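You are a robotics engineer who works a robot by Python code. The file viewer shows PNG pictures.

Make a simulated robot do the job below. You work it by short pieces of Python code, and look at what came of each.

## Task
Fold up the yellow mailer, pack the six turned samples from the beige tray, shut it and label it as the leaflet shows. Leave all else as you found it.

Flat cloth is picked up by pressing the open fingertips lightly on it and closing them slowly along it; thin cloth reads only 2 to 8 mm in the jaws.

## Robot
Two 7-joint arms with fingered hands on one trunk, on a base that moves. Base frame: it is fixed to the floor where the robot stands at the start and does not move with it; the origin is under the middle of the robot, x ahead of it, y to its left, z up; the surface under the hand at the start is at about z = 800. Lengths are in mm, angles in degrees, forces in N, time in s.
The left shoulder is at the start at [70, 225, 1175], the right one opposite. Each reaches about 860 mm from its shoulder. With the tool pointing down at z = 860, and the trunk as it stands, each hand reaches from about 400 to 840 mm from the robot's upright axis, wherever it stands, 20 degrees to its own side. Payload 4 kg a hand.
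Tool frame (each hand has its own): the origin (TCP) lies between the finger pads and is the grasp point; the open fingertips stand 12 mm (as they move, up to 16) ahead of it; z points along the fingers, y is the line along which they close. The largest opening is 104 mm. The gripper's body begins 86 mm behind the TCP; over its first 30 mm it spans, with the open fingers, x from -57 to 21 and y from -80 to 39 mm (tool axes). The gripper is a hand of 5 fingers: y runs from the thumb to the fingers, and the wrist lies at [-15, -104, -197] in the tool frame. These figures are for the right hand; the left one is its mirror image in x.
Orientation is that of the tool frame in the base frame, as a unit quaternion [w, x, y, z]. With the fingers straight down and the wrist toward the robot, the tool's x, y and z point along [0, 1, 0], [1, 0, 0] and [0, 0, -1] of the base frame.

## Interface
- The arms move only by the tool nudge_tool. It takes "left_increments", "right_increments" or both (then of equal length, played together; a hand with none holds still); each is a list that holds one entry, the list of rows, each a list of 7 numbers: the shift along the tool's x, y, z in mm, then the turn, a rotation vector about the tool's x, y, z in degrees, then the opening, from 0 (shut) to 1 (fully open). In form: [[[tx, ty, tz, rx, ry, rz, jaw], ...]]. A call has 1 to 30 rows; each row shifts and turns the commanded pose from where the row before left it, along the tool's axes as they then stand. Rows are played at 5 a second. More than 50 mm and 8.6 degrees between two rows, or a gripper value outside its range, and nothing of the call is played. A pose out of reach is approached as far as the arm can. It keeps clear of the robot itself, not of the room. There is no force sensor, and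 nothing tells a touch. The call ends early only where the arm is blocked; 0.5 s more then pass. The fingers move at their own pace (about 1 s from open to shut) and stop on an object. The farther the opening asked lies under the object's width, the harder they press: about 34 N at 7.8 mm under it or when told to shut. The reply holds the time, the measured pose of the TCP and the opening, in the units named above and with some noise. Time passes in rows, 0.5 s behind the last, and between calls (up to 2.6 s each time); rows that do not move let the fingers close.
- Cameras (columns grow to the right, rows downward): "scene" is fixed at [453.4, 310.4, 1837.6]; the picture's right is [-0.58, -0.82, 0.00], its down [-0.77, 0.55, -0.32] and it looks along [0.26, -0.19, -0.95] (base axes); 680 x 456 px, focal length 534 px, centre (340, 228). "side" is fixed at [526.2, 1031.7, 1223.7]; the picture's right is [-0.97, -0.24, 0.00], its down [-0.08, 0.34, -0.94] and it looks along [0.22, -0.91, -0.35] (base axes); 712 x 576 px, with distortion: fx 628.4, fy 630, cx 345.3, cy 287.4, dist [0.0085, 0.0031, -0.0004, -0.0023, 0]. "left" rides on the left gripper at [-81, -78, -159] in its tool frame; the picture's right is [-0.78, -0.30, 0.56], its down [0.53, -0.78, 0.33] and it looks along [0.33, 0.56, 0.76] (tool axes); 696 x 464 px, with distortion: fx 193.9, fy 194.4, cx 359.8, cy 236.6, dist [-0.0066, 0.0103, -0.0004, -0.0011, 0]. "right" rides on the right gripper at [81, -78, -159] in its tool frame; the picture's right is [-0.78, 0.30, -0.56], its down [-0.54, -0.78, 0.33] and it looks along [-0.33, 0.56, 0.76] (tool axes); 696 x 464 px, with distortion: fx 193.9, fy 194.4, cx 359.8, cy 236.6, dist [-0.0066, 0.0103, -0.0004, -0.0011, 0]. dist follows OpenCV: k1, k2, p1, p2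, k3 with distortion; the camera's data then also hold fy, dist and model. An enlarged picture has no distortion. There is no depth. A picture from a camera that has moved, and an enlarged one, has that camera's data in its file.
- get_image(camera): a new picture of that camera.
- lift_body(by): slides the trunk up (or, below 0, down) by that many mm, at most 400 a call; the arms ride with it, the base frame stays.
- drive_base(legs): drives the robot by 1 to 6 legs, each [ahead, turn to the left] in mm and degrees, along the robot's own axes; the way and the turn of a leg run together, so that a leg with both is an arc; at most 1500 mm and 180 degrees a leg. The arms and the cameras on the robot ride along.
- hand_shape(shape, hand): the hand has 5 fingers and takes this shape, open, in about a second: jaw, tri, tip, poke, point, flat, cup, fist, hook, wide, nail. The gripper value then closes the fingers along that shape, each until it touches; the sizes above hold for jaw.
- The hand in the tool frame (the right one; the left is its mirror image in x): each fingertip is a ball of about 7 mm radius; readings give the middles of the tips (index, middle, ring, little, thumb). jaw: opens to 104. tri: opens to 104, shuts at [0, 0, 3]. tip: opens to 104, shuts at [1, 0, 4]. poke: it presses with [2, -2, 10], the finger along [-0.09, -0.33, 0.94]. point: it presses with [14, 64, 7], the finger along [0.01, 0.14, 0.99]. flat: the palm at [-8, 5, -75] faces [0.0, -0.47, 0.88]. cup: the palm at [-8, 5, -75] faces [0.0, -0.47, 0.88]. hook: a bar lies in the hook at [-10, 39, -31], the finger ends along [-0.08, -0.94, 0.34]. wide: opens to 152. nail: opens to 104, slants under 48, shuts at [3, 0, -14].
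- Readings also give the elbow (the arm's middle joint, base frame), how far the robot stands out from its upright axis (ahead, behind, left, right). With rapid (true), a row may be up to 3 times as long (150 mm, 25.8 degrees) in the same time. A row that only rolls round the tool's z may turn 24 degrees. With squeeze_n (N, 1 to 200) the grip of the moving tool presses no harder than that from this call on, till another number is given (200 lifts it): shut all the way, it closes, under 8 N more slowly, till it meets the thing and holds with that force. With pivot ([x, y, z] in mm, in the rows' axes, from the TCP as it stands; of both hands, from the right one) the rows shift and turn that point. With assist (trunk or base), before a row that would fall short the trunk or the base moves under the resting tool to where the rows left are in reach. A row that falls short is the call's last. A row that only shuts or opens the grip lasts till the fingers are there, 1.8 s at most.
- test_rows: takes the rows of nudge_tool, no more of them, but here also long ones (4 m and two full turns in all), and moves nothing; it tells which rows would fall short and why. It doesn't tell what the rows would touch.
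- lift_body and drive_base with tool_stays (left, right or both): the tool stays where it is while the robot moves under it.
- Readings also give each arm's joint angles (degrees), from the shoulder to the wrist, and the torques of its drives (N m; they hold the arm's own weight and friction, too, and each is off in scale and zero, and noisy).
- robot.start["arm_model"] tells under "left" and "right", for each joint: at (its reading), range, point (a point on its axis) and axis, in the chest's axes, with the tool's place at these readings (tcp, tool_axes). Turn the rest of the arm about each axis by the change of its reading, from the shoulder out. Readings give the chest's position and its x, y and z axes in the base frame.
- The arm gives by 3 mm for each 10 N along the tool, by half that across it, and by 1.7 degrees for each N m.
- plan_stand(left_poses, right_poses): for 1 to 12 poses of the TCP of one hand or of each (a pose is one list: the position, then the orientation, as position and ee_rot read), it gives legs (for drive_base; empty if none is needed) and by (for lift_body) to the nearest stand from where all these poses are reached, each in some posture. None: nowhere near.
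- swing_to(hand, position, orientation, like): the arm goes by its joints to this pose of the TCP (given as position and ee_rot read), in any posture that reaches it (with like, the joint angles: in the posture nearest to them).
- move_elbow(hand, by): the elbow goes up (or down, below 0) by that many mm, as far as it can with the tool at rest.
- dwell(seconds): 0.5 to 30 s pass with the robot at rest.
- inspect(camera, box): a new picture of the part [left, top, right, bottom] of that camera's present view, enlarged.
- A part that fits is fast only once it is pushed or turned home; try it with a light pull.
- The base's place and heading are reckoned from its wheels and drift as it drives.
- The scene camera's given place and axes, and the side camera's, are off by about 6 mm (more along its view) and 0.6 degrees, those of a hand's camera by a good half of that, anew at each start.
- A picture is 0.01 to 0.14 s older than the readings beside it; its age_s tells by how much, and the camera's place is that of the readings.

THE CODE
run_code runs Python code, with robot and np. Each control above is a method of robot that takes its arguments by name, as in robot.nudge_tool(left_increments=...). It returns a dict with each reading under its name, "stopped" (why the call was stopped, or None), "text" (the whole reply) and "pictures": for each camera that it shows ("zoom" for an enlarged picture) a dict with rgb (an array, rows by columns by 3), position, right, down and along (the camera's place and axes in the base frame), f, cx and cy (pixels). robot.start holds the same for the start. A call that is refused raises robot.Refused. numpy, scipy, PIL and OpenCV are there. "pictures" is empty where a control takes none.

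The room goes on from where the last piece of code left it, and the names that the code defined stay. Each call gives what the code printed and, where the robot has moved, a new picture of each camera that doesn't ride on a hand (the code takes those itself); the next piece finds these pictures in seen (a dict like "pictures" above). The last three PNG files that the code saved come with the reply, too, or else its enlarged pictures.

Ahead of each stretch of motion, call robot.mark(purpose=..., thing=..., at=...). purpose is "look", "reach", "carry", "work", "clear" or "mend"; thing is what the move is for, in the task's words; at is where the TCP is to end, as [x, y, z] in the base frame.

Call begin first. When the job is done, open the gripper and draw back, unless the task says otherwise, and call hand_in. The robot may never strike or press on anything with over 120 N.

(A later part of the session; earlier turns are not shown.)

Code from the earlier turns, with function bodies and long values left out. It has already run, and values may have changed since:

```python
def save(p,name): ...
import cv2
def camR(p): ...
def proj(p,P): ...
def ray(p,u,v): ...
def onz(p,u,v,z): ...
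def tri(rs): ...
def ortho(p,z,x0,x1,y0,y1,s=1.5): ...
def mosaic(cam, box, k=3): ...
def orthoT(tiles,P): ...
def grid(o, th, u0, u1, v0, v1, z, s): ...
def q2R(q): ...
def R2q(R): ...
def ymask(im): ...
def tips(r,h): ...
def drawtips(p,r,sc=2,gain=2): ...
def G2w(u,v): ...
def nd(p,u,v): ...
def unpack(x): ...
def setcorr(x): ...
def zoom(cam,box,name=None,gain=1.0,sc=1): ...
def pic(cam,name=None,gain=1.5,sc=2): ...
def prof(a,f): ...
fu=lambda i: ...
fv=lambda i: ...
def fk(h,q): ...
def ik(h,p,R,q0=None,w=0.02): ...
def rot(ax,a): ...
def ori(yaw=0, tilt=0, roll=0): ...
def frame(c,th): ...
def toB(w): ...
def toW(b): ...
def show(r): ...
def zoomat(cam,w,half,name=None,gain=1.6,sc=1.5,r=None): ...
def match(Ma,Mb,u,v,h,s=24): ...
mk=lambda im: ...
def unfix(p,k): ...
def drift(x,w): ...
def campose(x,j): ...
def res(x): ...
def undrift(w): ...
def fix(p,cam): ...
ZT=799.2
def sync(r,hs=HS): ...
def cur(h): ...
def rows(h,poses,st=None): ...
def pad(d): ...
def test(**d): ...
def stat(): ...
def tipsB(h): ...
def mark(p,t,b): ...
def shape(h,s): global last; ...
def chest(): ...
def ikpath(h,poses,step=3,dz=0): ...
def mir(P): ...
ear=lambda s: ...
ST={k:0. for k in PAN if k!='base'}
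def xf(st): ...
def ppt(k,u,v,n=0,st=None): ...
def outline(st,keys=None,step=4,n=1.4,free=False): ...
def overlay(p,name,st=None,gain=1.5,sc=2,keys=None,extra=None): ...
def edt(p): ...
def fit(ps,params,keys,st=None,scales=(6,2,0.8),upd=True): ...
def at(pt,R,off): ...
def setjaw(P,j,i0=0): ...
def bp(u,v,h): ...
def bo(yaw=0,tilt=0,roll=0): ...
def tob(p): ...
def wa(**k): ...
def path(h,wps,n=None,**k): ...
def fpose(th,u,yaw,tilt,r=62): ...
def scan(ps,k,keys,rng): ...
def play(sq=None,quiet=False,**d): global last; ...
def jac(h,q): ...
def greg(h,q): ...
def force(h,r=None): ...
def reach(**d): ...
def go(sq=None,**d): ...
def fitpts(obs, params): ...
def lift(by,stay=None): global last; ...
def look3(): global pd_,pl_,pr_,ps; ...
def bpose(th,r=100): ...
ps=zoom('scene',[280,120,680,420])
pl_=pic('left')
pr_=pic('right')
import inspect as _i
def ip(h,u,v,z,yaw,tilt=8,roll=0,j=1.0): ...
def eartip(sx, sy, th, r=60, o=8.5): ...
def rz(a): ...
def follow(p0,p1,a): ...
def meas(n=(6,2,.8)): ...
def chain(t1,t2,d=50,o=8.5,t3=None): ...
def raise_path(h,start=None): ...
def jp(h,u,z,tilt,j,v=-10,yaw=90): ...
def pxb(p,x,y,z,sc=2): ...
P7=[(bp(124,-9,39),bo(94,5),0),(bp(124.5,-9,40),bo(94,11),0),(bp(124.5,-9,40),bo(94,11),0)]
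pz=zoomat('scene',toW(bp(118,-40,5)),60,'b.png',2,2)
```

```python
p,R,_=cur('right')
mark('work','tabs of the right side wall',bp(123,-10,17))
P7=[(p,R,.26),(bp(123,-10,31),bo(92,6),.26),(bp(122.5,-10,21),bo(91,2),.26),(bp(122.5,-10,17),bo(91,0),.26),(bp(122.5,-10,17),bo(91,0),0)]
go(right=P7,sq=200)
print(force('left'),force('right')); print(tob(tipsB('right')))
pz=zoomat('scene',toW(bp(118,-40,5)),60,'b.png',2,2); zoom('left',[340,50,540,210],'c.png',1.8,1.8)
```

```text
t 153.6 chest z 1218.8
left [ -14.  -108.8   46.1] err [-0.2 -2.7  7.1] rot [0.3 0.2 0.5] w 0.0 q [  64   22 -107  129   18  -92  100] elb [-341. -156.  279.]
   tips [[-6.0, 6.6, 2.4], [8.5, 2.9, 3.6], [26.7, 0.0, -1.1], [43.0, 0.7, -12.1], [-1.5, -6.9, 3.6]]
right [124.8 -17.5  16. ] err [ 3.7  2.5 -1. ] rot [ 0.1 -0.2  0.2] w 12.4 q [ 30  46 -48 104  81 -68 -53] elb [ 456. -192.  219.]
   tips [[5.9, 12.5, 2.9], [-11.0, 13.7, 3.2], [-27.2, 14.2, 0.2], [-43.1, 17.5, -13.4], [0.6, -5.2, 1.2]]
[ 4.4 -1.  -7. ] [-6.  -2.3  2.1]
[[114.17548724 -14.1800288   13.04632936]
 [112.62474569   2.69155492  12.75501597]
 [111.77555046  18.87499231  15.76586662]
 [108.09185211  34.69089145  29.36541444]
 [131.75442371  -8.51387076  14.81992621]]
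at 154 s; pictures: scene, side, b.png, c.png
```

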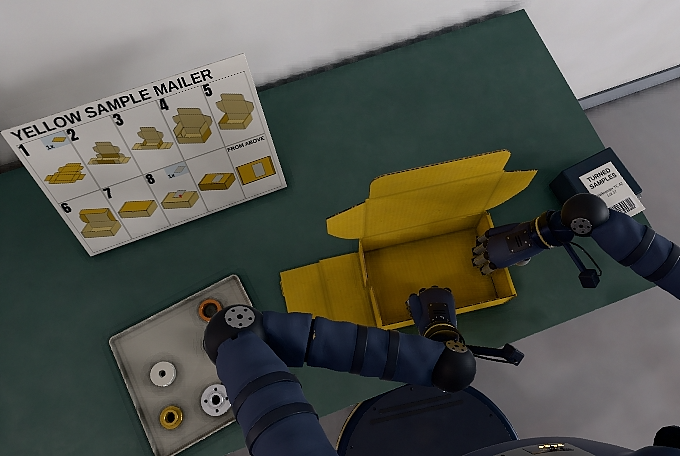

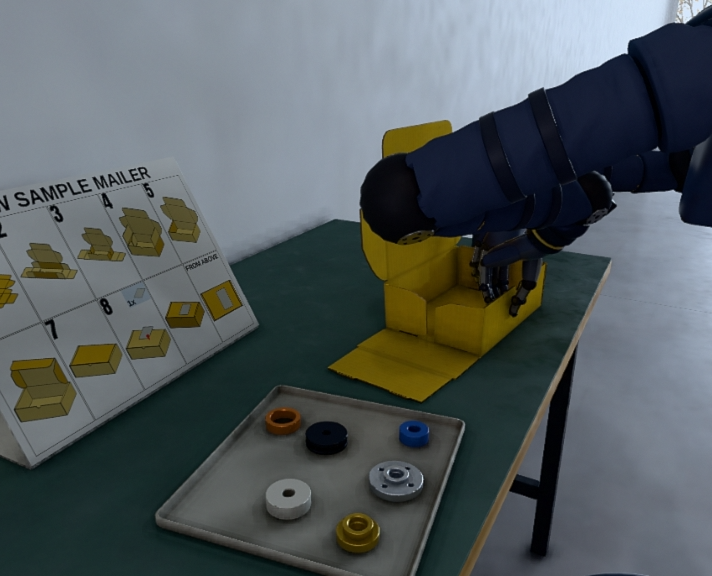

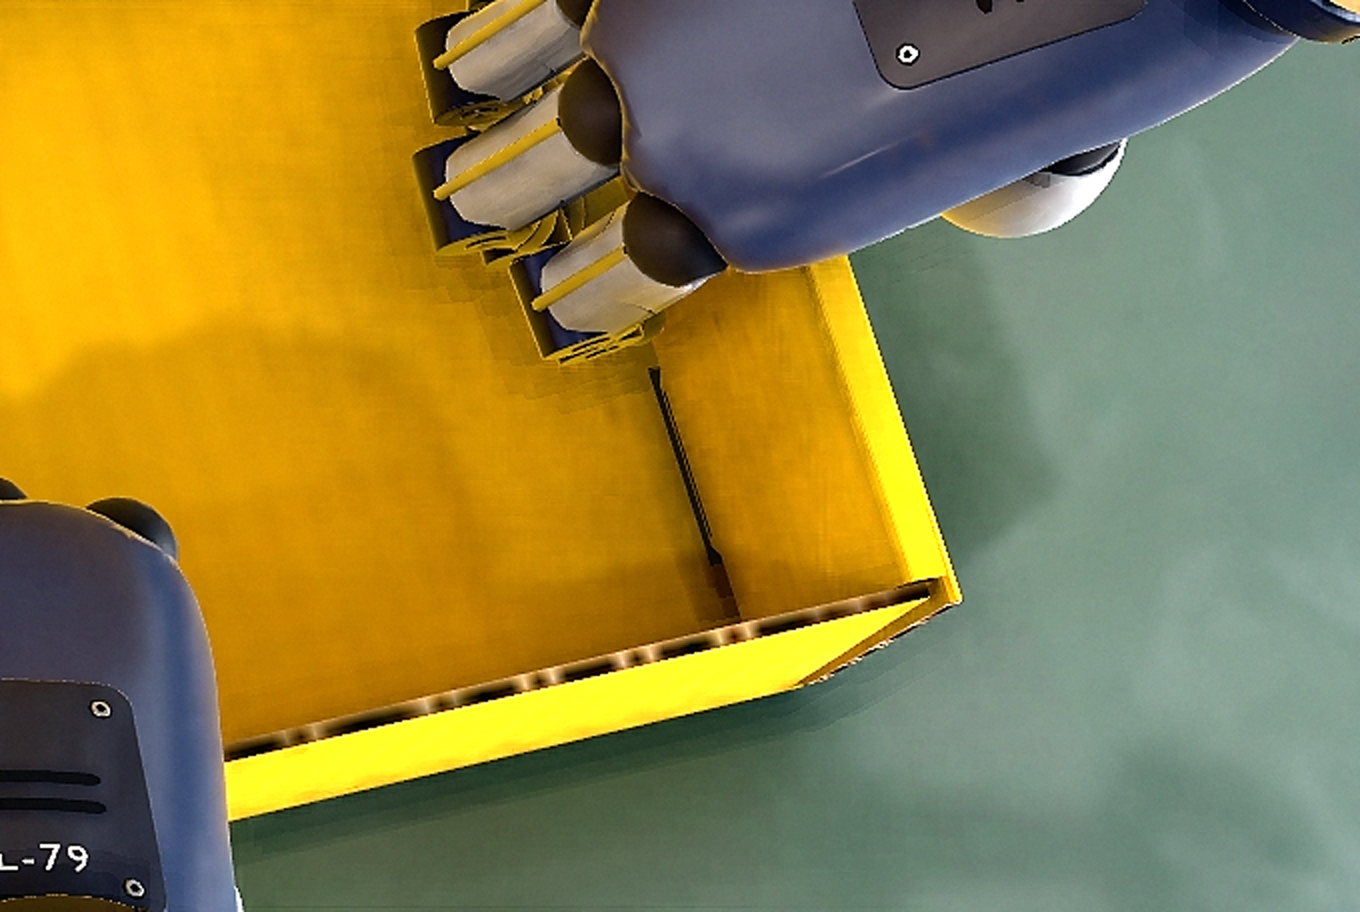

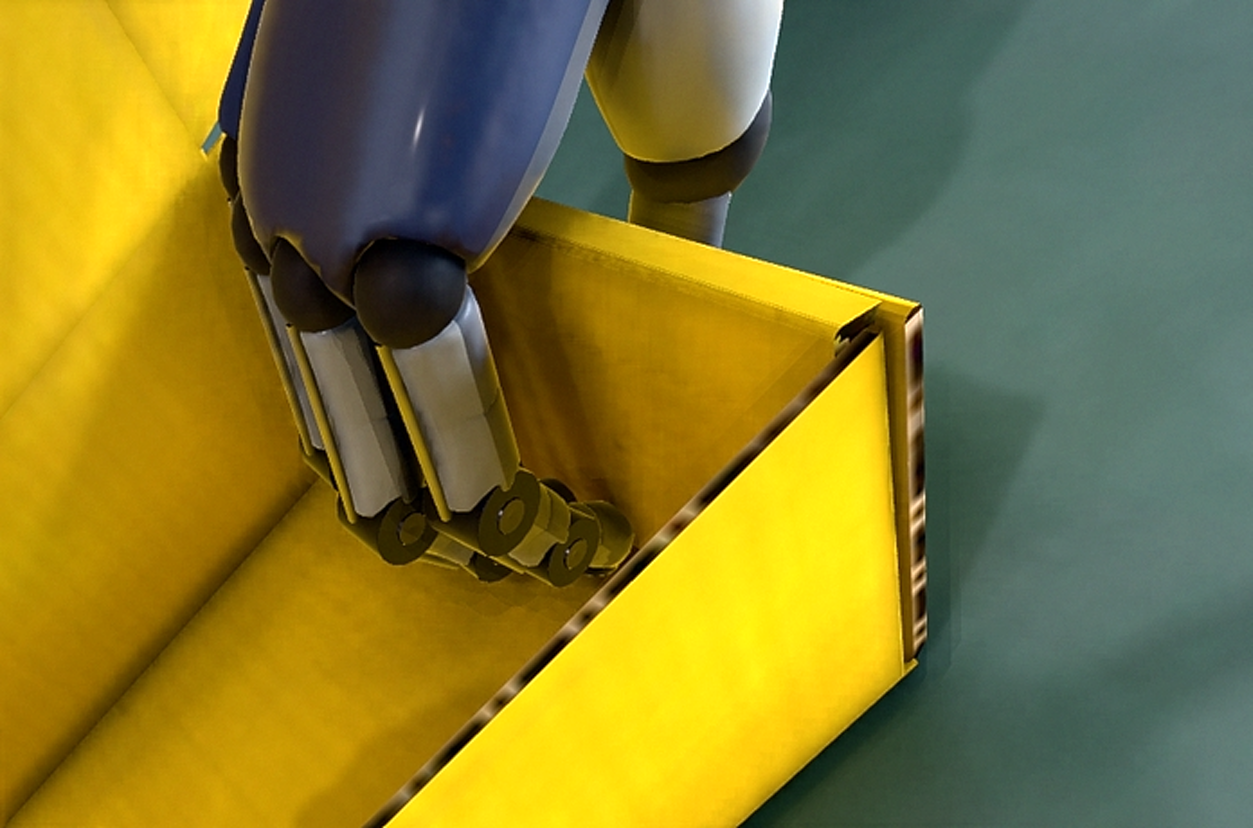

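```python
pz=zoomat('scene',toW(bp(120,-45,3)),20,'a.png',2.2,2)
im=np.clip(pz['rgb'].astype(float)*2.6,0,255).astype(np.uint8); uv=proj(pz,toW(bp(120,-45,3)))[0]; print(uv)
x,y=int(uv[0]),int(uv[1]); save(cv2.resize(im[y-90:y+90,x-110:x+110],None,fx=5,fy=5,interpolation=cv2.INTER_CUBIC),'a.png')
zoomat('side',toW(bp(120,30,10)),40,'b.png',2.5,1.6)
zoomat('right',toW(bp(125,-40,10)),70,'c.png',1.0,1.6)
```

```text
[342.87571132 230.22742637]
at 154 s; pictures: a.png, b.png, c.png
```

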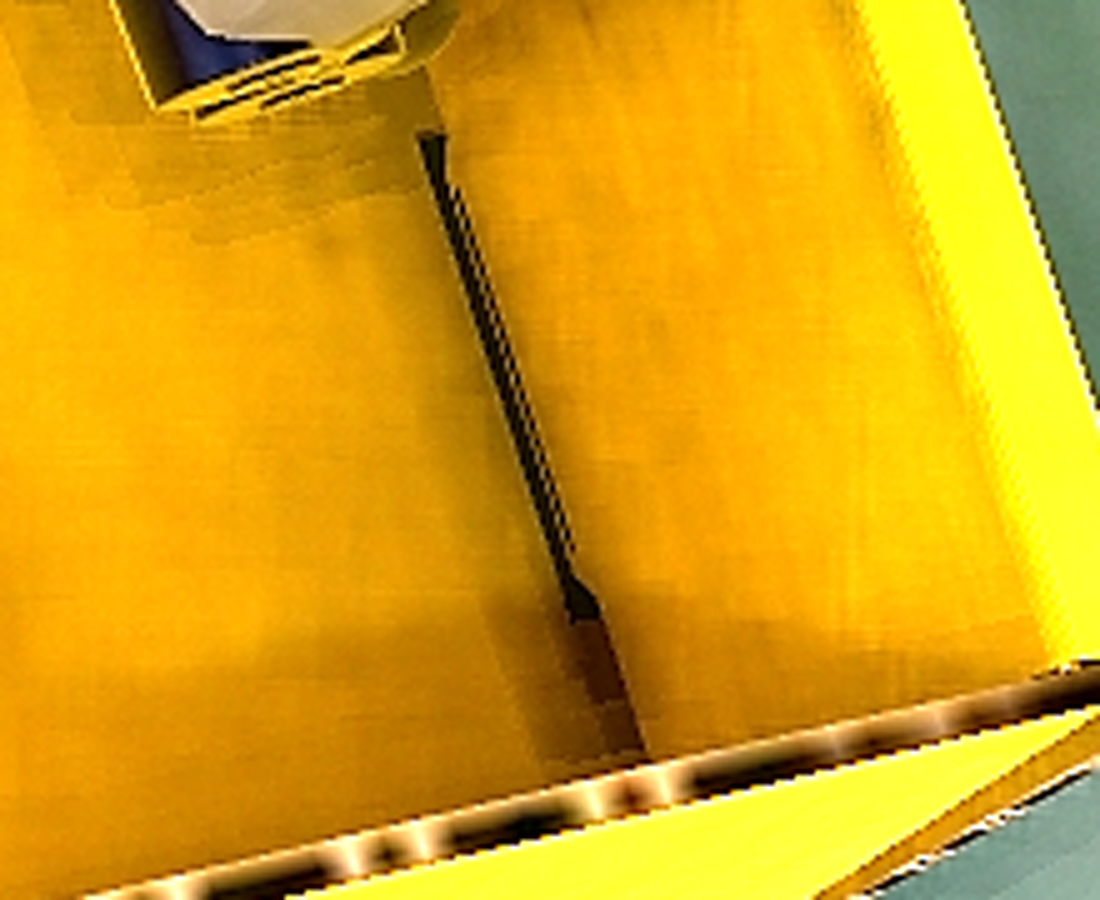

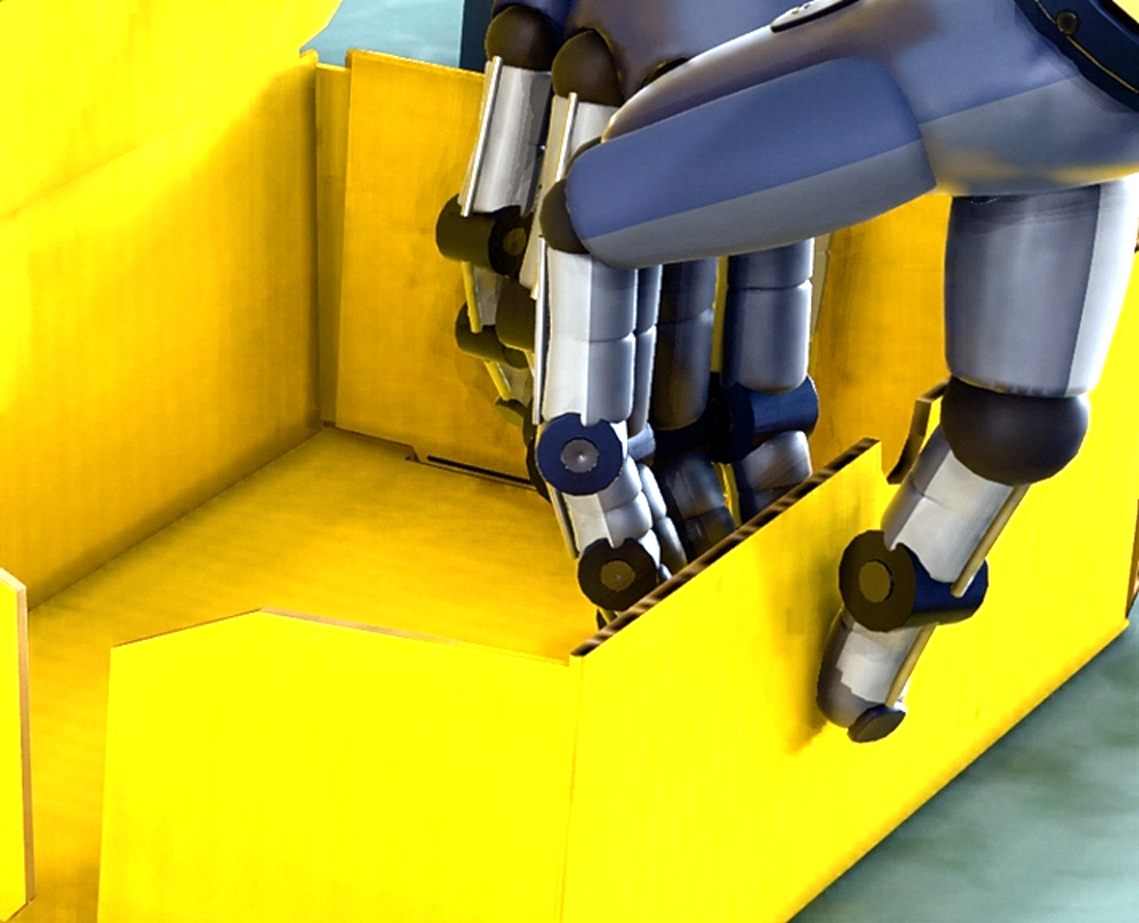

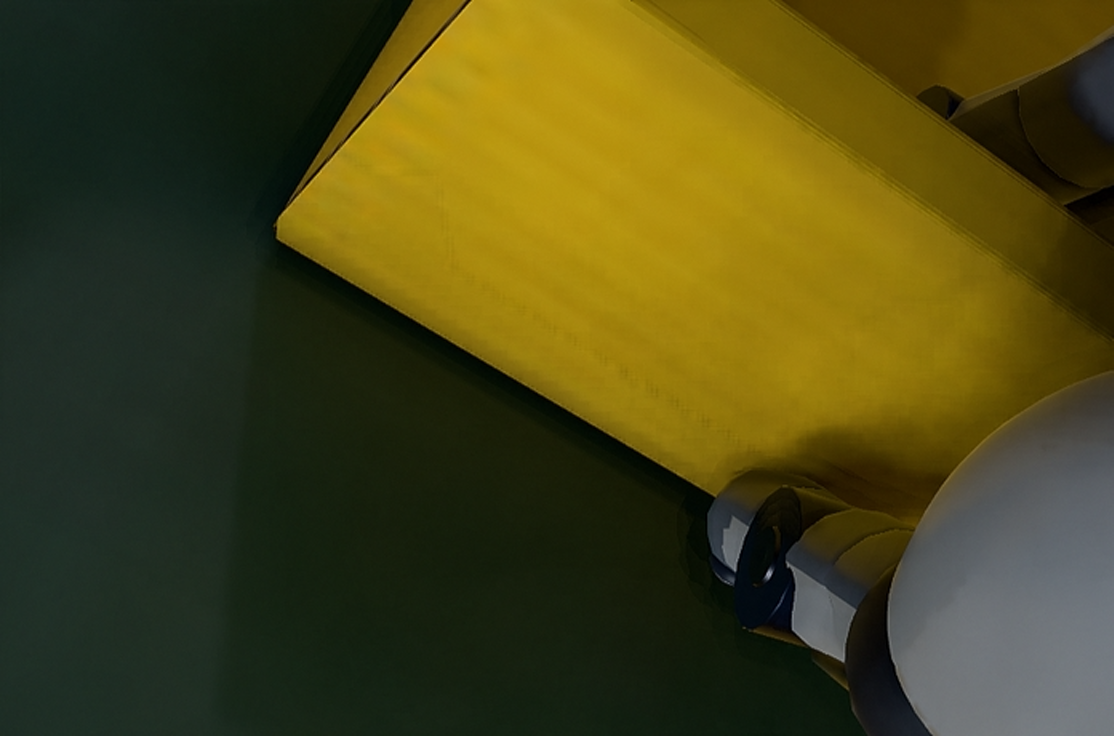

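```python
P8=[(bp(125.5,-10,15.5),bo(91,-2),0),(bp(125.5,-10,15),bo(91,-3),0)]
go(right=P8,sq=200)
pa=zoomat('side',toW(bp(120,40,10)),30,'a.png',2.2,1.6)
p,R,_=cur('right')
mark('clear','right side wall of the mailer',bp(124,-25,108))
P9=[(p,R,.42)]+path('right',[(bp(124,-10,60),bo(91,0),.42),(bp(122,-18,108),bo(86,0),.42)],v=34,start=(p,R,.42))
go(right=P9)
look3(); Pp=[ps,pl_,pr_]
fit(Pp,['du','dv','yaw'],['base','F','Sl','Il','Ml','EBl'],scales=(4,2,.8))
pz=zoomat('scene',toW(bp(118,0,5)),100,'b.png',2,2); zoomat('side',toW(bp(120,40,10)),30,'c.png',2.2,1.6)
```

```text
t 154.5 chest z 1218.8
left [ -13.6 -108.8   46.1] err [ 0.2 -2.7  7.1] rot [0.2 0.1 0.5] w 0.0 q [  64   22 -107  129   18  -92  100] elb [-341. -156.  279.]
   tips [[-6.0, 6.6, 2.4], [10.9, 3.2, 4.0], [26.7, 0.0, -1.1], [43.0, 0.7, -12.1], [0.3, -6.6, 3.3]]
right [125.  -17.8  15.6] err [0.9 1.8 0.6] rot [0.1 0.4 0.4] w 11.0 q [ 31  45 -50 105  78 -69 -51] elb [ 455. -188.  220.]
   tips [[6.8, 13.8, 2.4], [-9.8, 14.0, 2.9], [-27.2, 14.2, 0.2], [-42.8, 13.7, -11.8], [0.6, -5.2, 1.2]]
t 157.7 chest z 1218.8
left [ -13.3 -108.9   46.2] err [ 0.5 -2.8  7.2] rot [0.2 0.  0.4] w 0.0 q [  64   22 -107  129   18  -92  100] elb [-341. -156.  279.]
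   tips [[-6.0, 6.6, 2.4], [12.8, 3.3, 4.1], [26.7, 0.0, -1.1], [43.0, 0.7, -12.1], [0.3, -6.6, 3.3]]
right [121.5 -26.  107.6] err [-0.2  2.1 -0.4] rot [0.2 0.2 0.3] w 43.7 q [ 35  50 -44 116  83 -73 -38] elb [ 473. -181.  245.]
   tips [[6.2, 29.0, 3.5], [-10.6, 28.9, 3.6], [-27.8, 29.2, -0.1], [-42.0, 31.0, -11.7], [-0.5, -30.0, 2.8]]
fit {'du': -3.6, 'dv': -26.8, 'yaw': 8.5} inliers 0.43
at 158 s; pictures: scene, side, a.png, b.png, c.png
```

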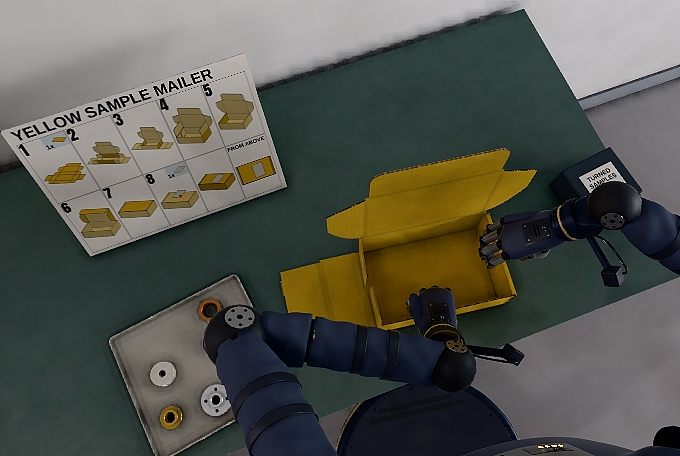

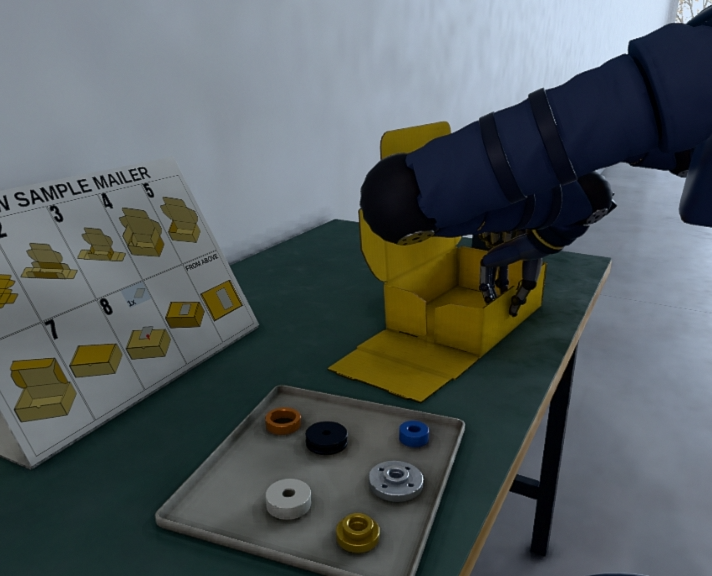

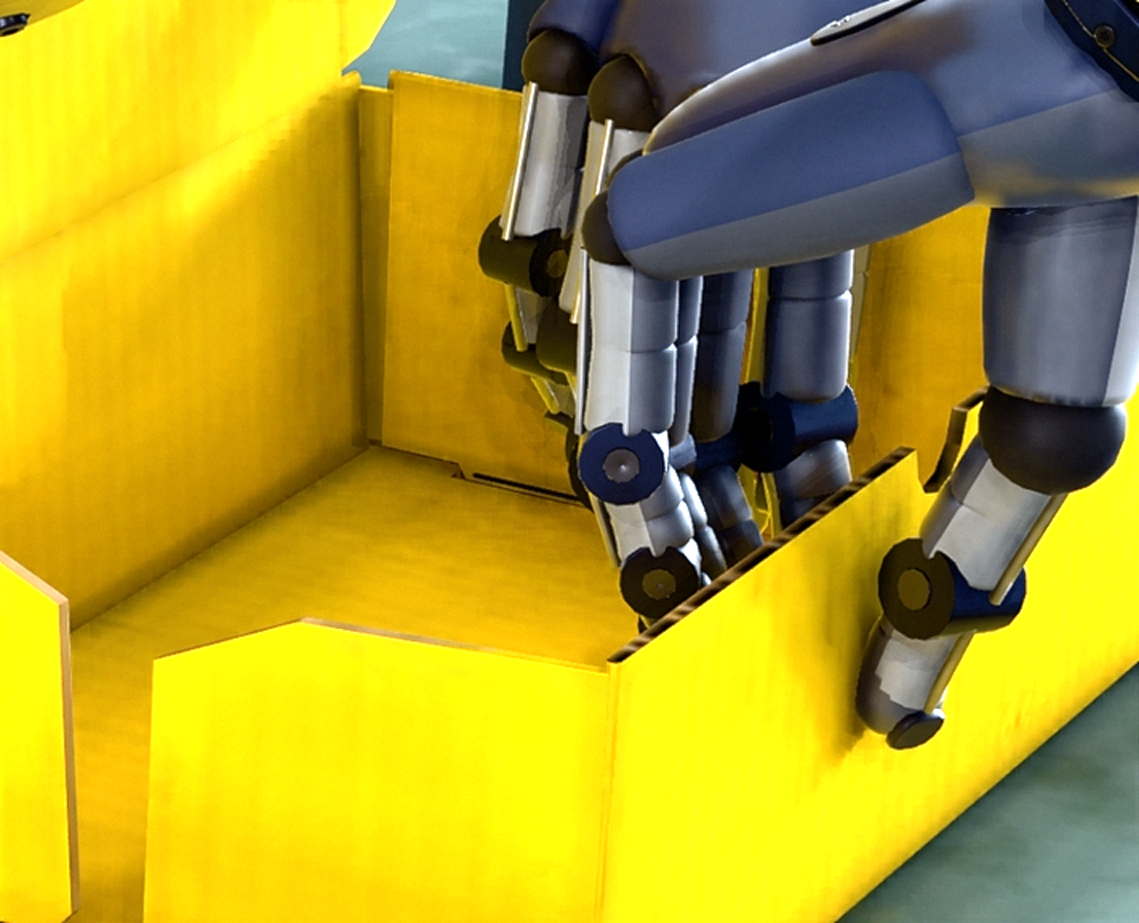

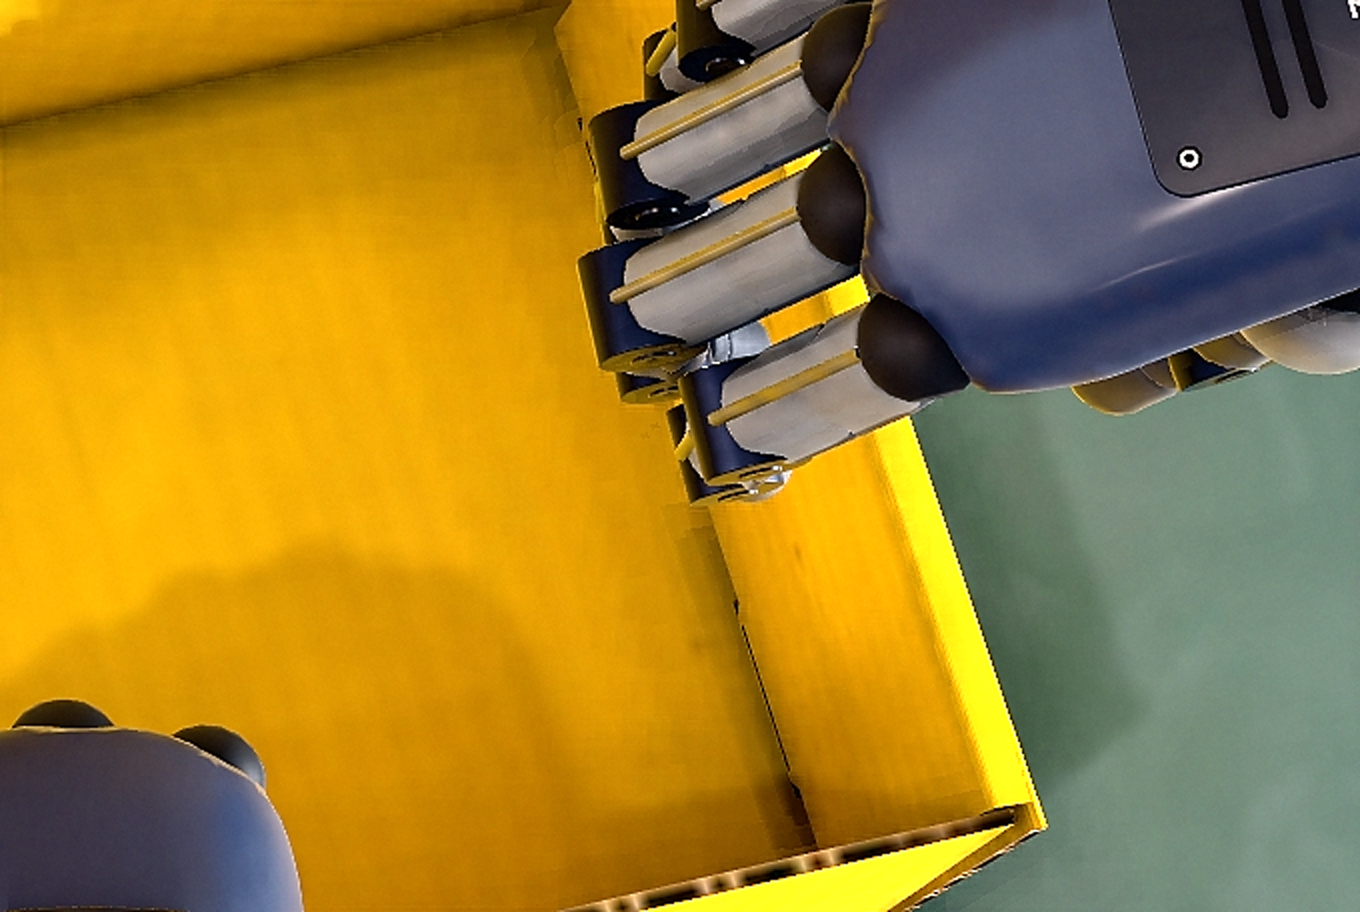

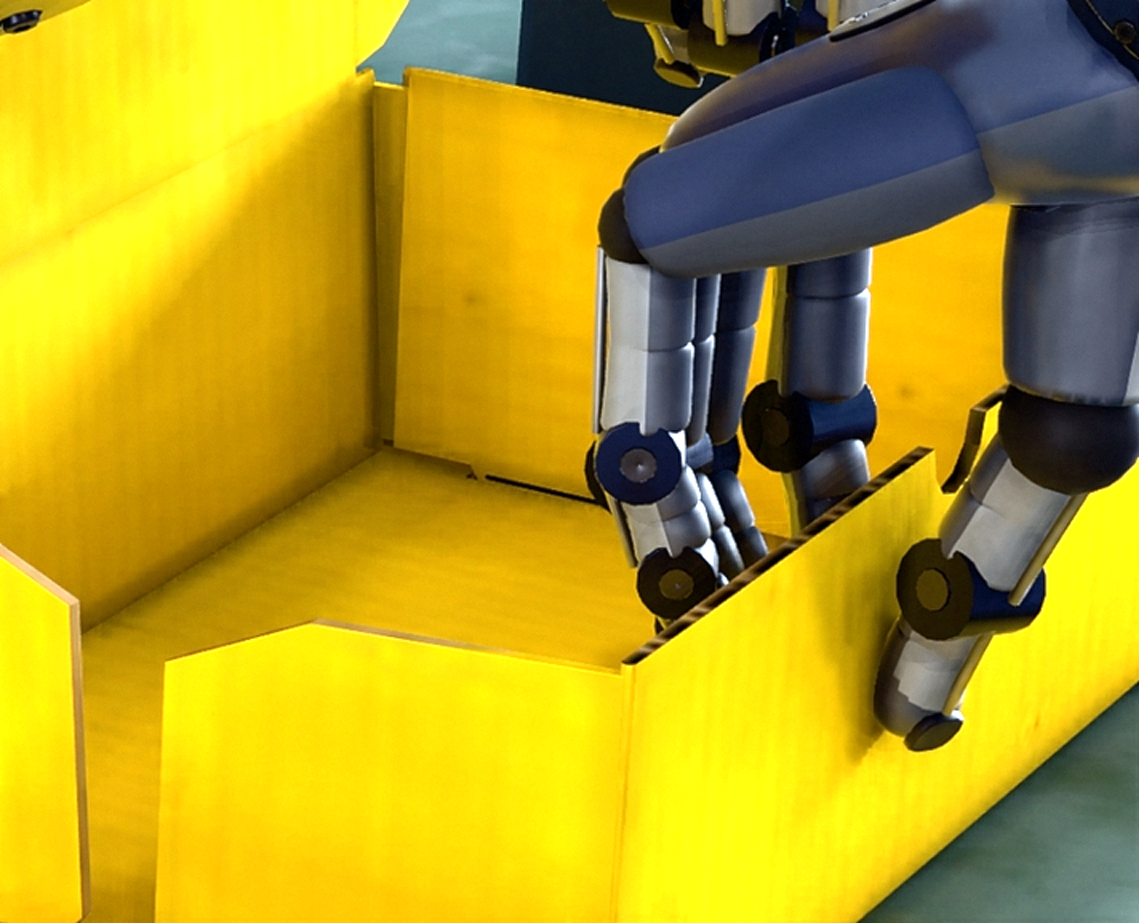

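```python
pL,RL,_=cur('left'); J=.42
SV=dict(ST); ST['du']+=72; ST['dv']+=42; STn=dict(ST)
hov=ip('left',-322,-108,88,-50,16,j=J); wait=ip('left',-312,-96,20,-50,25)
und=path('left',[wait,ip('left',-290,-72,18,-51,25),ip('left',-262,-48,19,-53,25)],v=26,start=(hov[0],hov[1],1.0))
rs=raise_path('left',und[-1])
ST.update(SV)
p0=pL+[0,0,6]
A0=[(p0,RL,0),(p0,RL,J)]
A1=path('left',[(p0+[0,0,35],RL,J),(np.array([-22,-103,108.]),ori(-6),J),(np.array([-115,-85,110.]),ori(-28,3),J),(np.array([-210,-110,98.]),ori(-42,10),J),hov],v=36,w=7,start=A0[-1])
print(len(A1),hov[0],reach(left=A0+A1),reach(left=A0+A1+und+rs))
ikpath('left',A1+und+rs)
B1=path('right',[(bp(70,-50,108),bo(48),J),(bp(18,-81,100),bo(14),J),(bp(15,-83,46),bo(12),J)],v=30,w=7)
pR=B1[-1][0]; RR=B1[-1][1]
B2=path('right',[(pR+[14,16,30],RR,0),(pR+[72,42,54],RR,0)],v=18,start=(pR,RR,0))
print(len(B1),len(B2)); test(right=B1+B2)
```

```text
NOT IN REACH ['left hand would fall short: row 15, 16, 17, 18, 19, 20, 21, 22, 23 (row 15: joint 3 at its end (1 is at the shoulder); short by 28.0 mm and 2.0 degrees; another posture of the arm reaches the last pose; with assist the robot looks for a place from which the rows are in reach)']
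12 [-286.04604926 -176.08244801   68.64167933] True False
0 [  66   23 -105  130   21  -93   99] 0.0 elb [-341. -154.  288.]
3 [ 70  39 -98 138  26 -79  80] 0.0 elb [-418. -196.  324.]
6 [ 67  69 -96 137  34 -42  45] 0.0 elb [-508. -336.  363.]
9 [  61   91 -100  132   65  -12   -4] 0.0 elb [-522. -452.  409.]
12 [  86   97 -136  126  163   -8 -112] 0.2 elb [-515. -493.  407.]
13 [  95   94 -146  123  163   -7 -112] 22.8 elb [-518. -475.  402.]
14 [  94   90 -146  122  163   -6 -110] 43.7 elb [-521. -455.  404.]
15 [ -33   71  -17  113  163  -16 -123] 0.5 elb [-495. -504.  316.]
18 [-11  65 -31 111 124 -16 -84] 0.0 elb [-483. -470.  269.]
21 [  0  68 -32 114 113 -27 -68] 0.0 elb [-494. -443.  285.]
24 [ 18  61 -35 115  99 -46 -51] 0.0 elb [-482. -391.  261.]
27 [ 33  47 -43 111  91 -62 -45] 0.0 elb [-444. -312.  233.]
29 [ 38  41 -46 108  87 -66 -42] 0.0 elb [-419. -277.  224.]
14 7
test 21 every row is in reach
right fingertips at the last pose, as now bent (base frame): [[494.0, -43.0, 895.0], [491.0, -60.0, 895.0], [489.0, -77.0, 899.0], [487.0, -91.0, 911.0], [435.0, -38.0, 896.0]]
at 158 s; pictures: scene, side
```

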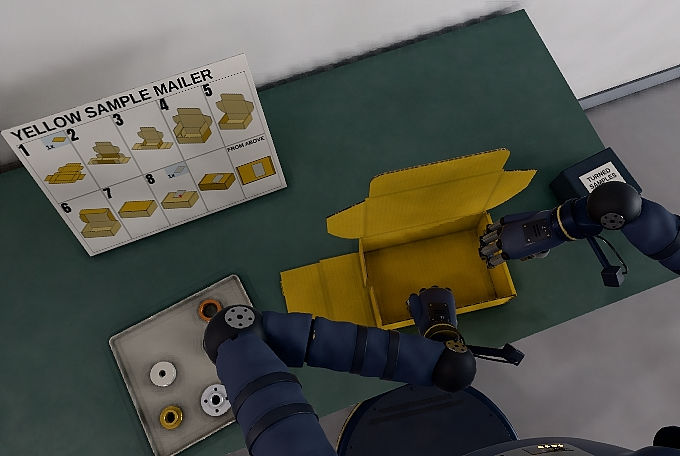

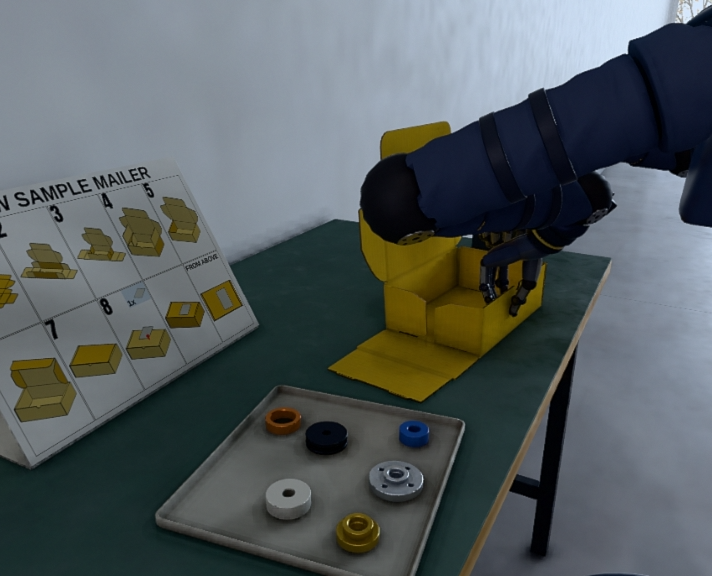

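```python
def raise_path(h,start=None,yw0=60):
    s=1 if h=='right' else -1; W=[]
    for t1,t2,v,f,tl in [(22,8,-42,0,24),(38,14,-38,.28,21),(55,16,-34,.57,18),(72,16,-30,.82,15),(90,19,-26,1,12)]:
        u,z=chain(t1,t2); W.append(ip(h,s*u,v,z,s*(yw0+f*(88-yw0)),tl))
    return path(h,W,v=24,w=6,start=start)
for yw,tl in [(65,25),(75,25),(85,25),(75,18)]:
    ST.update(STn); s_,c_=np.sin(np.radians(yw)),np.cos(np.radians(yw))
    pt=lambda d:(-262-d*s_,-48-d*c_)
    hov=ip('left',*pt(66),88,-yw,tl-10,j=J); wait=ip('left',*pt(58),24,-yw,tl)
    und=path('left',[wait,ip('left',*pt(32),18,-yw,tl),ip('left',*pt(0),19,-yw,tl)],v=26,start=(hov[0],hov[1],1.0))
    rs=raise_path('left',und[-1],max(60,yw))
    ST.update(SV)
    A1=path('left',[(p0+[0,0,35],RL,J),(np.array([-22,-103,108.]),ori(-8),J),(np.array([-115,-85,110.]),ori(-34,2),J),(np.array([-210,-92,98.]),ori(-yw+14,8),J),hov],v=36,w=7,start=A0[-1])
    print(yw,tl,len(A1),np.round(hov[0]),reach(left=A0+A1+und+rs)); ikpath('left',A1+und+rs,4)
```

```text
65 25 12 [-299. -130.   70.] True
0 [  66   23 -105  130   21  -93   99] 0.0 elb [-341. -153.  288.]
4 [ 69  48 -96 137  30 -67  65] 0.0 elb [-452. -232.  333.]
8 [ 64  79 -93 127  82 -26 -17] 0.0 elb [-520. -388.  383.]
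12 [ 57  87 -98 113 148 -26 -98] 0.0 elb [-523. -437.  399.]
16 [  13   74  -57  101  157  -29 -115] 0.0 elb [-507. -426.  315.]
20 [ 19  72 -57 108 140 -24 -94] 0.0 elb [-506. -414.  313.]
24 [ 34  66 -56 113 109 -39 -58] 0.0 elb [-499. -368.  303.]
28 [ 47  49 -60 109  95 -55 -44] 0.0 elb [-452. -276.  271.]
29 [ 48  46 -61 108  94 -56 -43] 0.0 elb [-443. -265.  268.]
75 25 14 [-307. -109.   70.] True
0 [  66   23 -105  130   21  -93   99] 0.0 elb [-341. -154.  288.]
4 [ 69  46 -96 138  30 -69  67] 0.0 elb [-447. -226.  332.]
8 [ 66  71 -92 130  66 -34   4] 0.0 elb [-512. -345.  368.]
12 [ 62  83 -93 111 135 -37 -84] 0.0 elb [-522. -411.  390.]
16 [  52   76  -96   95  163  -40 -119] 0.0 elb [-516. -386.  356.]
20 [  42   68  -84   95  158  -35 -115] 0.0 elb [-503. -366.  316.]
24 [ 50  71 -81 106 138 -34 -88] 0.0 elb [-509. -362.  340.]
28 [ 60  60 -79 110 114 -42 -57] 0.0 elb [-490. -300.  334.]
31 [ 64  50 -81 108 103 -45 -45] 0.0 elb [-459. -248.  322.]
85 25 15 [-312.  -87.   70.] True
0 [  66   23 -105  130   21  -93   99] 0.0 elb [-341. -153.  288.]
4 [ 69  48 -96 138  30 -67  65] 0.0 elb [-454. -234.  334.]
8 [ 67  69 -92 130  68 -36   2] 0.0 elb [-508. -335.  366.]
12 [ 65  76 -91 111 126 -42 -76] 0.0 elb [-518. -375.  378.]
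16 [  59   72  -95   90  151  -51 -110] 0.0 elb [-512. -361.  356.]
20 [  54   64  -96   86  160  -47 -118] 0.0 elb [-497. -330.  323.]
24 [  59   67  -94   96  150  -43 -103] 0.0 elb [-503. -333.  343.]
28 [ 68  63 -91 107 127 -40 -72] 0.0 elb [-496. -302.  355.]
32 [ 72  50 -91 108 108 -40 -47] 0.0 elb [-462. -239.  348.]
75 18 14 [-309. -110.   77.] True
0 [  66   23 -105  130   21  -93   99] 0.0 elb [-341. -154.  288.]
4 [ 69  46 -96 138  30 -69  67] 0.0 elb [-447. -226.  332.]
8 [ 66  71 -92 130  65 -34   4] 0.0 elb [-511. -345.  368.]
12 [ 64  83 -92 113 121 -38 -70] 0.0 elb [-523. -408.  392.]
16 [  56   78  -97  100  148  -36 -104] 0.0 elb [-518. -389.  367.]
20 [  55   70  -97  100  149  -29 -102] 0.0 elb [-508. -354.  341.]
24 [ 61  71 -94 106 143 -32 -91] 0.0 elb [-510. -351.  356.]
28 [ 70  61 -92 110 119 -37 -60] 0.0 elb [-491. -290.  358.]
31 [ 73  50 -92 108 109 -39 -47] 0.0 elb [-462. -238.  352.]
at 158 s; pictures: scene, side
```

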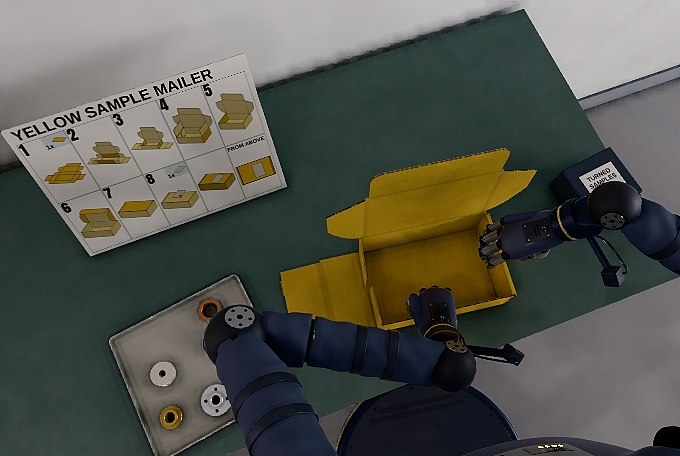

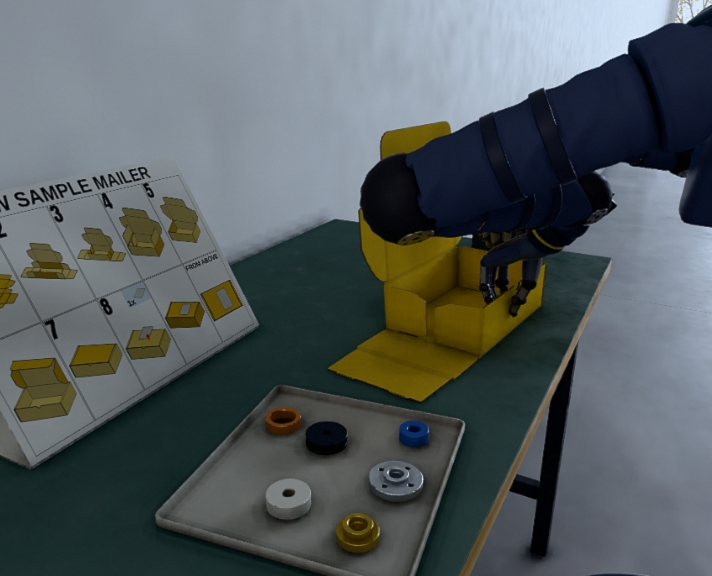

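```python
yw,tl=75,20
ST.update(STn); s_,c_=np.sin(np.radians(yw)),np.cos(np.radians(yw))
pt=lambda d:(-262-d*s_,-48-d*c_)
hov=ip('left',*pt(66),88,-yw,tl-8,j=J)
ST.update(SV)
A1=path('left',[(p0+[0,0,35],RL,J),(np.array([-22,-103,108.]),ori(-8),J),(np.array([-115,-85,110.]),ori(-34,2),J),(np.array([-210,-92,98.]),ori(-yw+14,8),J),hov],v=36,w=7,start=A0[-1])
mark('clear','front wall of the mailer',A1[-1][0])
go(left=A0)
c=cur('right')
mark('reach','front wall of the mailer',B1[-1][0])
go(left=A1,right=[c,c]+B1)
look3(); Pp=[ps,pl_,pr_]
fit(Pp,['du','dv','yaw'],['base','F','Sl','Il','Ml','EBl'],scales=(6,2,.8))
fit(Pp,['F','EFl'],['F','EFl'],scales=(4,0.8))
fit(Pp,['B','L','T','Wl','Wr'],['EBl','L','T','Wl','Wr'],scales=(3,0.8))
print(tob(tipsB('right')))
overlay(pr_,'a.png'); overlay(ps,'b.png')
```

```text
t 159.7 chest z 1218.8
left [ -12.7 -109.    48. ] err [ 1.1 -2.9  3. ] rot [0.1 0.2 0.3] w 43.5 q [  64   22 -107  129   18  -92  100] elb [-340. -155.  280.]
   tips [[-6.0, 29.1, 4.0], [11.6, 28.8, 3.8], [26.4, 28.5, -0.7], [41.2, 30.8, -12.0], [0.1, -30.2, 3.1]]
right [121.6 -25.6 107.4] err [-0.1  2.4 -0.6] rot [0.1 0.1 0.3] w 43.7 q [ 35  50 -44 116  83 -73 -38] elb [ 473. -181.  245.]
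   tips [[6.2, 29.0, 3.5], [-10.6, 28.9, 3.6], [-27.8, 29.2, -0.1], [-42.0, 31.0, -11.7], [-0.5, -30.0, 2.8]]
t 163.7 chest z 1219.7
left [-308.3 -111.1   76.5] err [-0.4 -1.9  3.5] rot [0.3 0.1 0.5] w 43.7 q [  83   84 -116  110  137  -37  -87] elb [-525. -412.  406.]
   tips [[-6.0, 29.1, 4.0], [11.6, 28.8, 3.8], [26.4, 28.5, -0.7], [41.2, 30.8, -12.0], [0.1, -30.2, 3.1]]
right [  20.4 -107.6   48.5] err [-3.1 -0.9  2.5] rot [0.1 0.2 0.3] w 43.7 q [ 16  24 -62 132  -4 -95  53] elb [ 357. -245.  126.]
   tips [[6.2, 29.0, 3.5], [-10.6, 28.9, 3.6], [-27.8, 29.2, -0.1], [-42.0, 31.0, -11.7], [-0.5, -30.0, 2.8]]
fit {'du': -3.4, 'dv': -26.8, 'yaw': 8.3} inliers 0.53
fit {'F': 90.2, 'EFl': 92.9} inliers 0.54
fit {'B': 83.8, 'L': 0.7, 'T': 0.7, 'Wl': 5.4, 'Wr': -3.3} inliers 0.62
[[  -0.46546446  -56.40243478   45.09278807]
 [  15.95405169  -52.8476722    44.9406288 ]
 [  32.69060221  -48.82238138   48.58821853]
 [  46.2010204   -43.99940861   60.14882119]
 [  18.90247769 -112.53604678   45.62233527]]
at 164 s; pictures: scene, side, a.png, b.png
```

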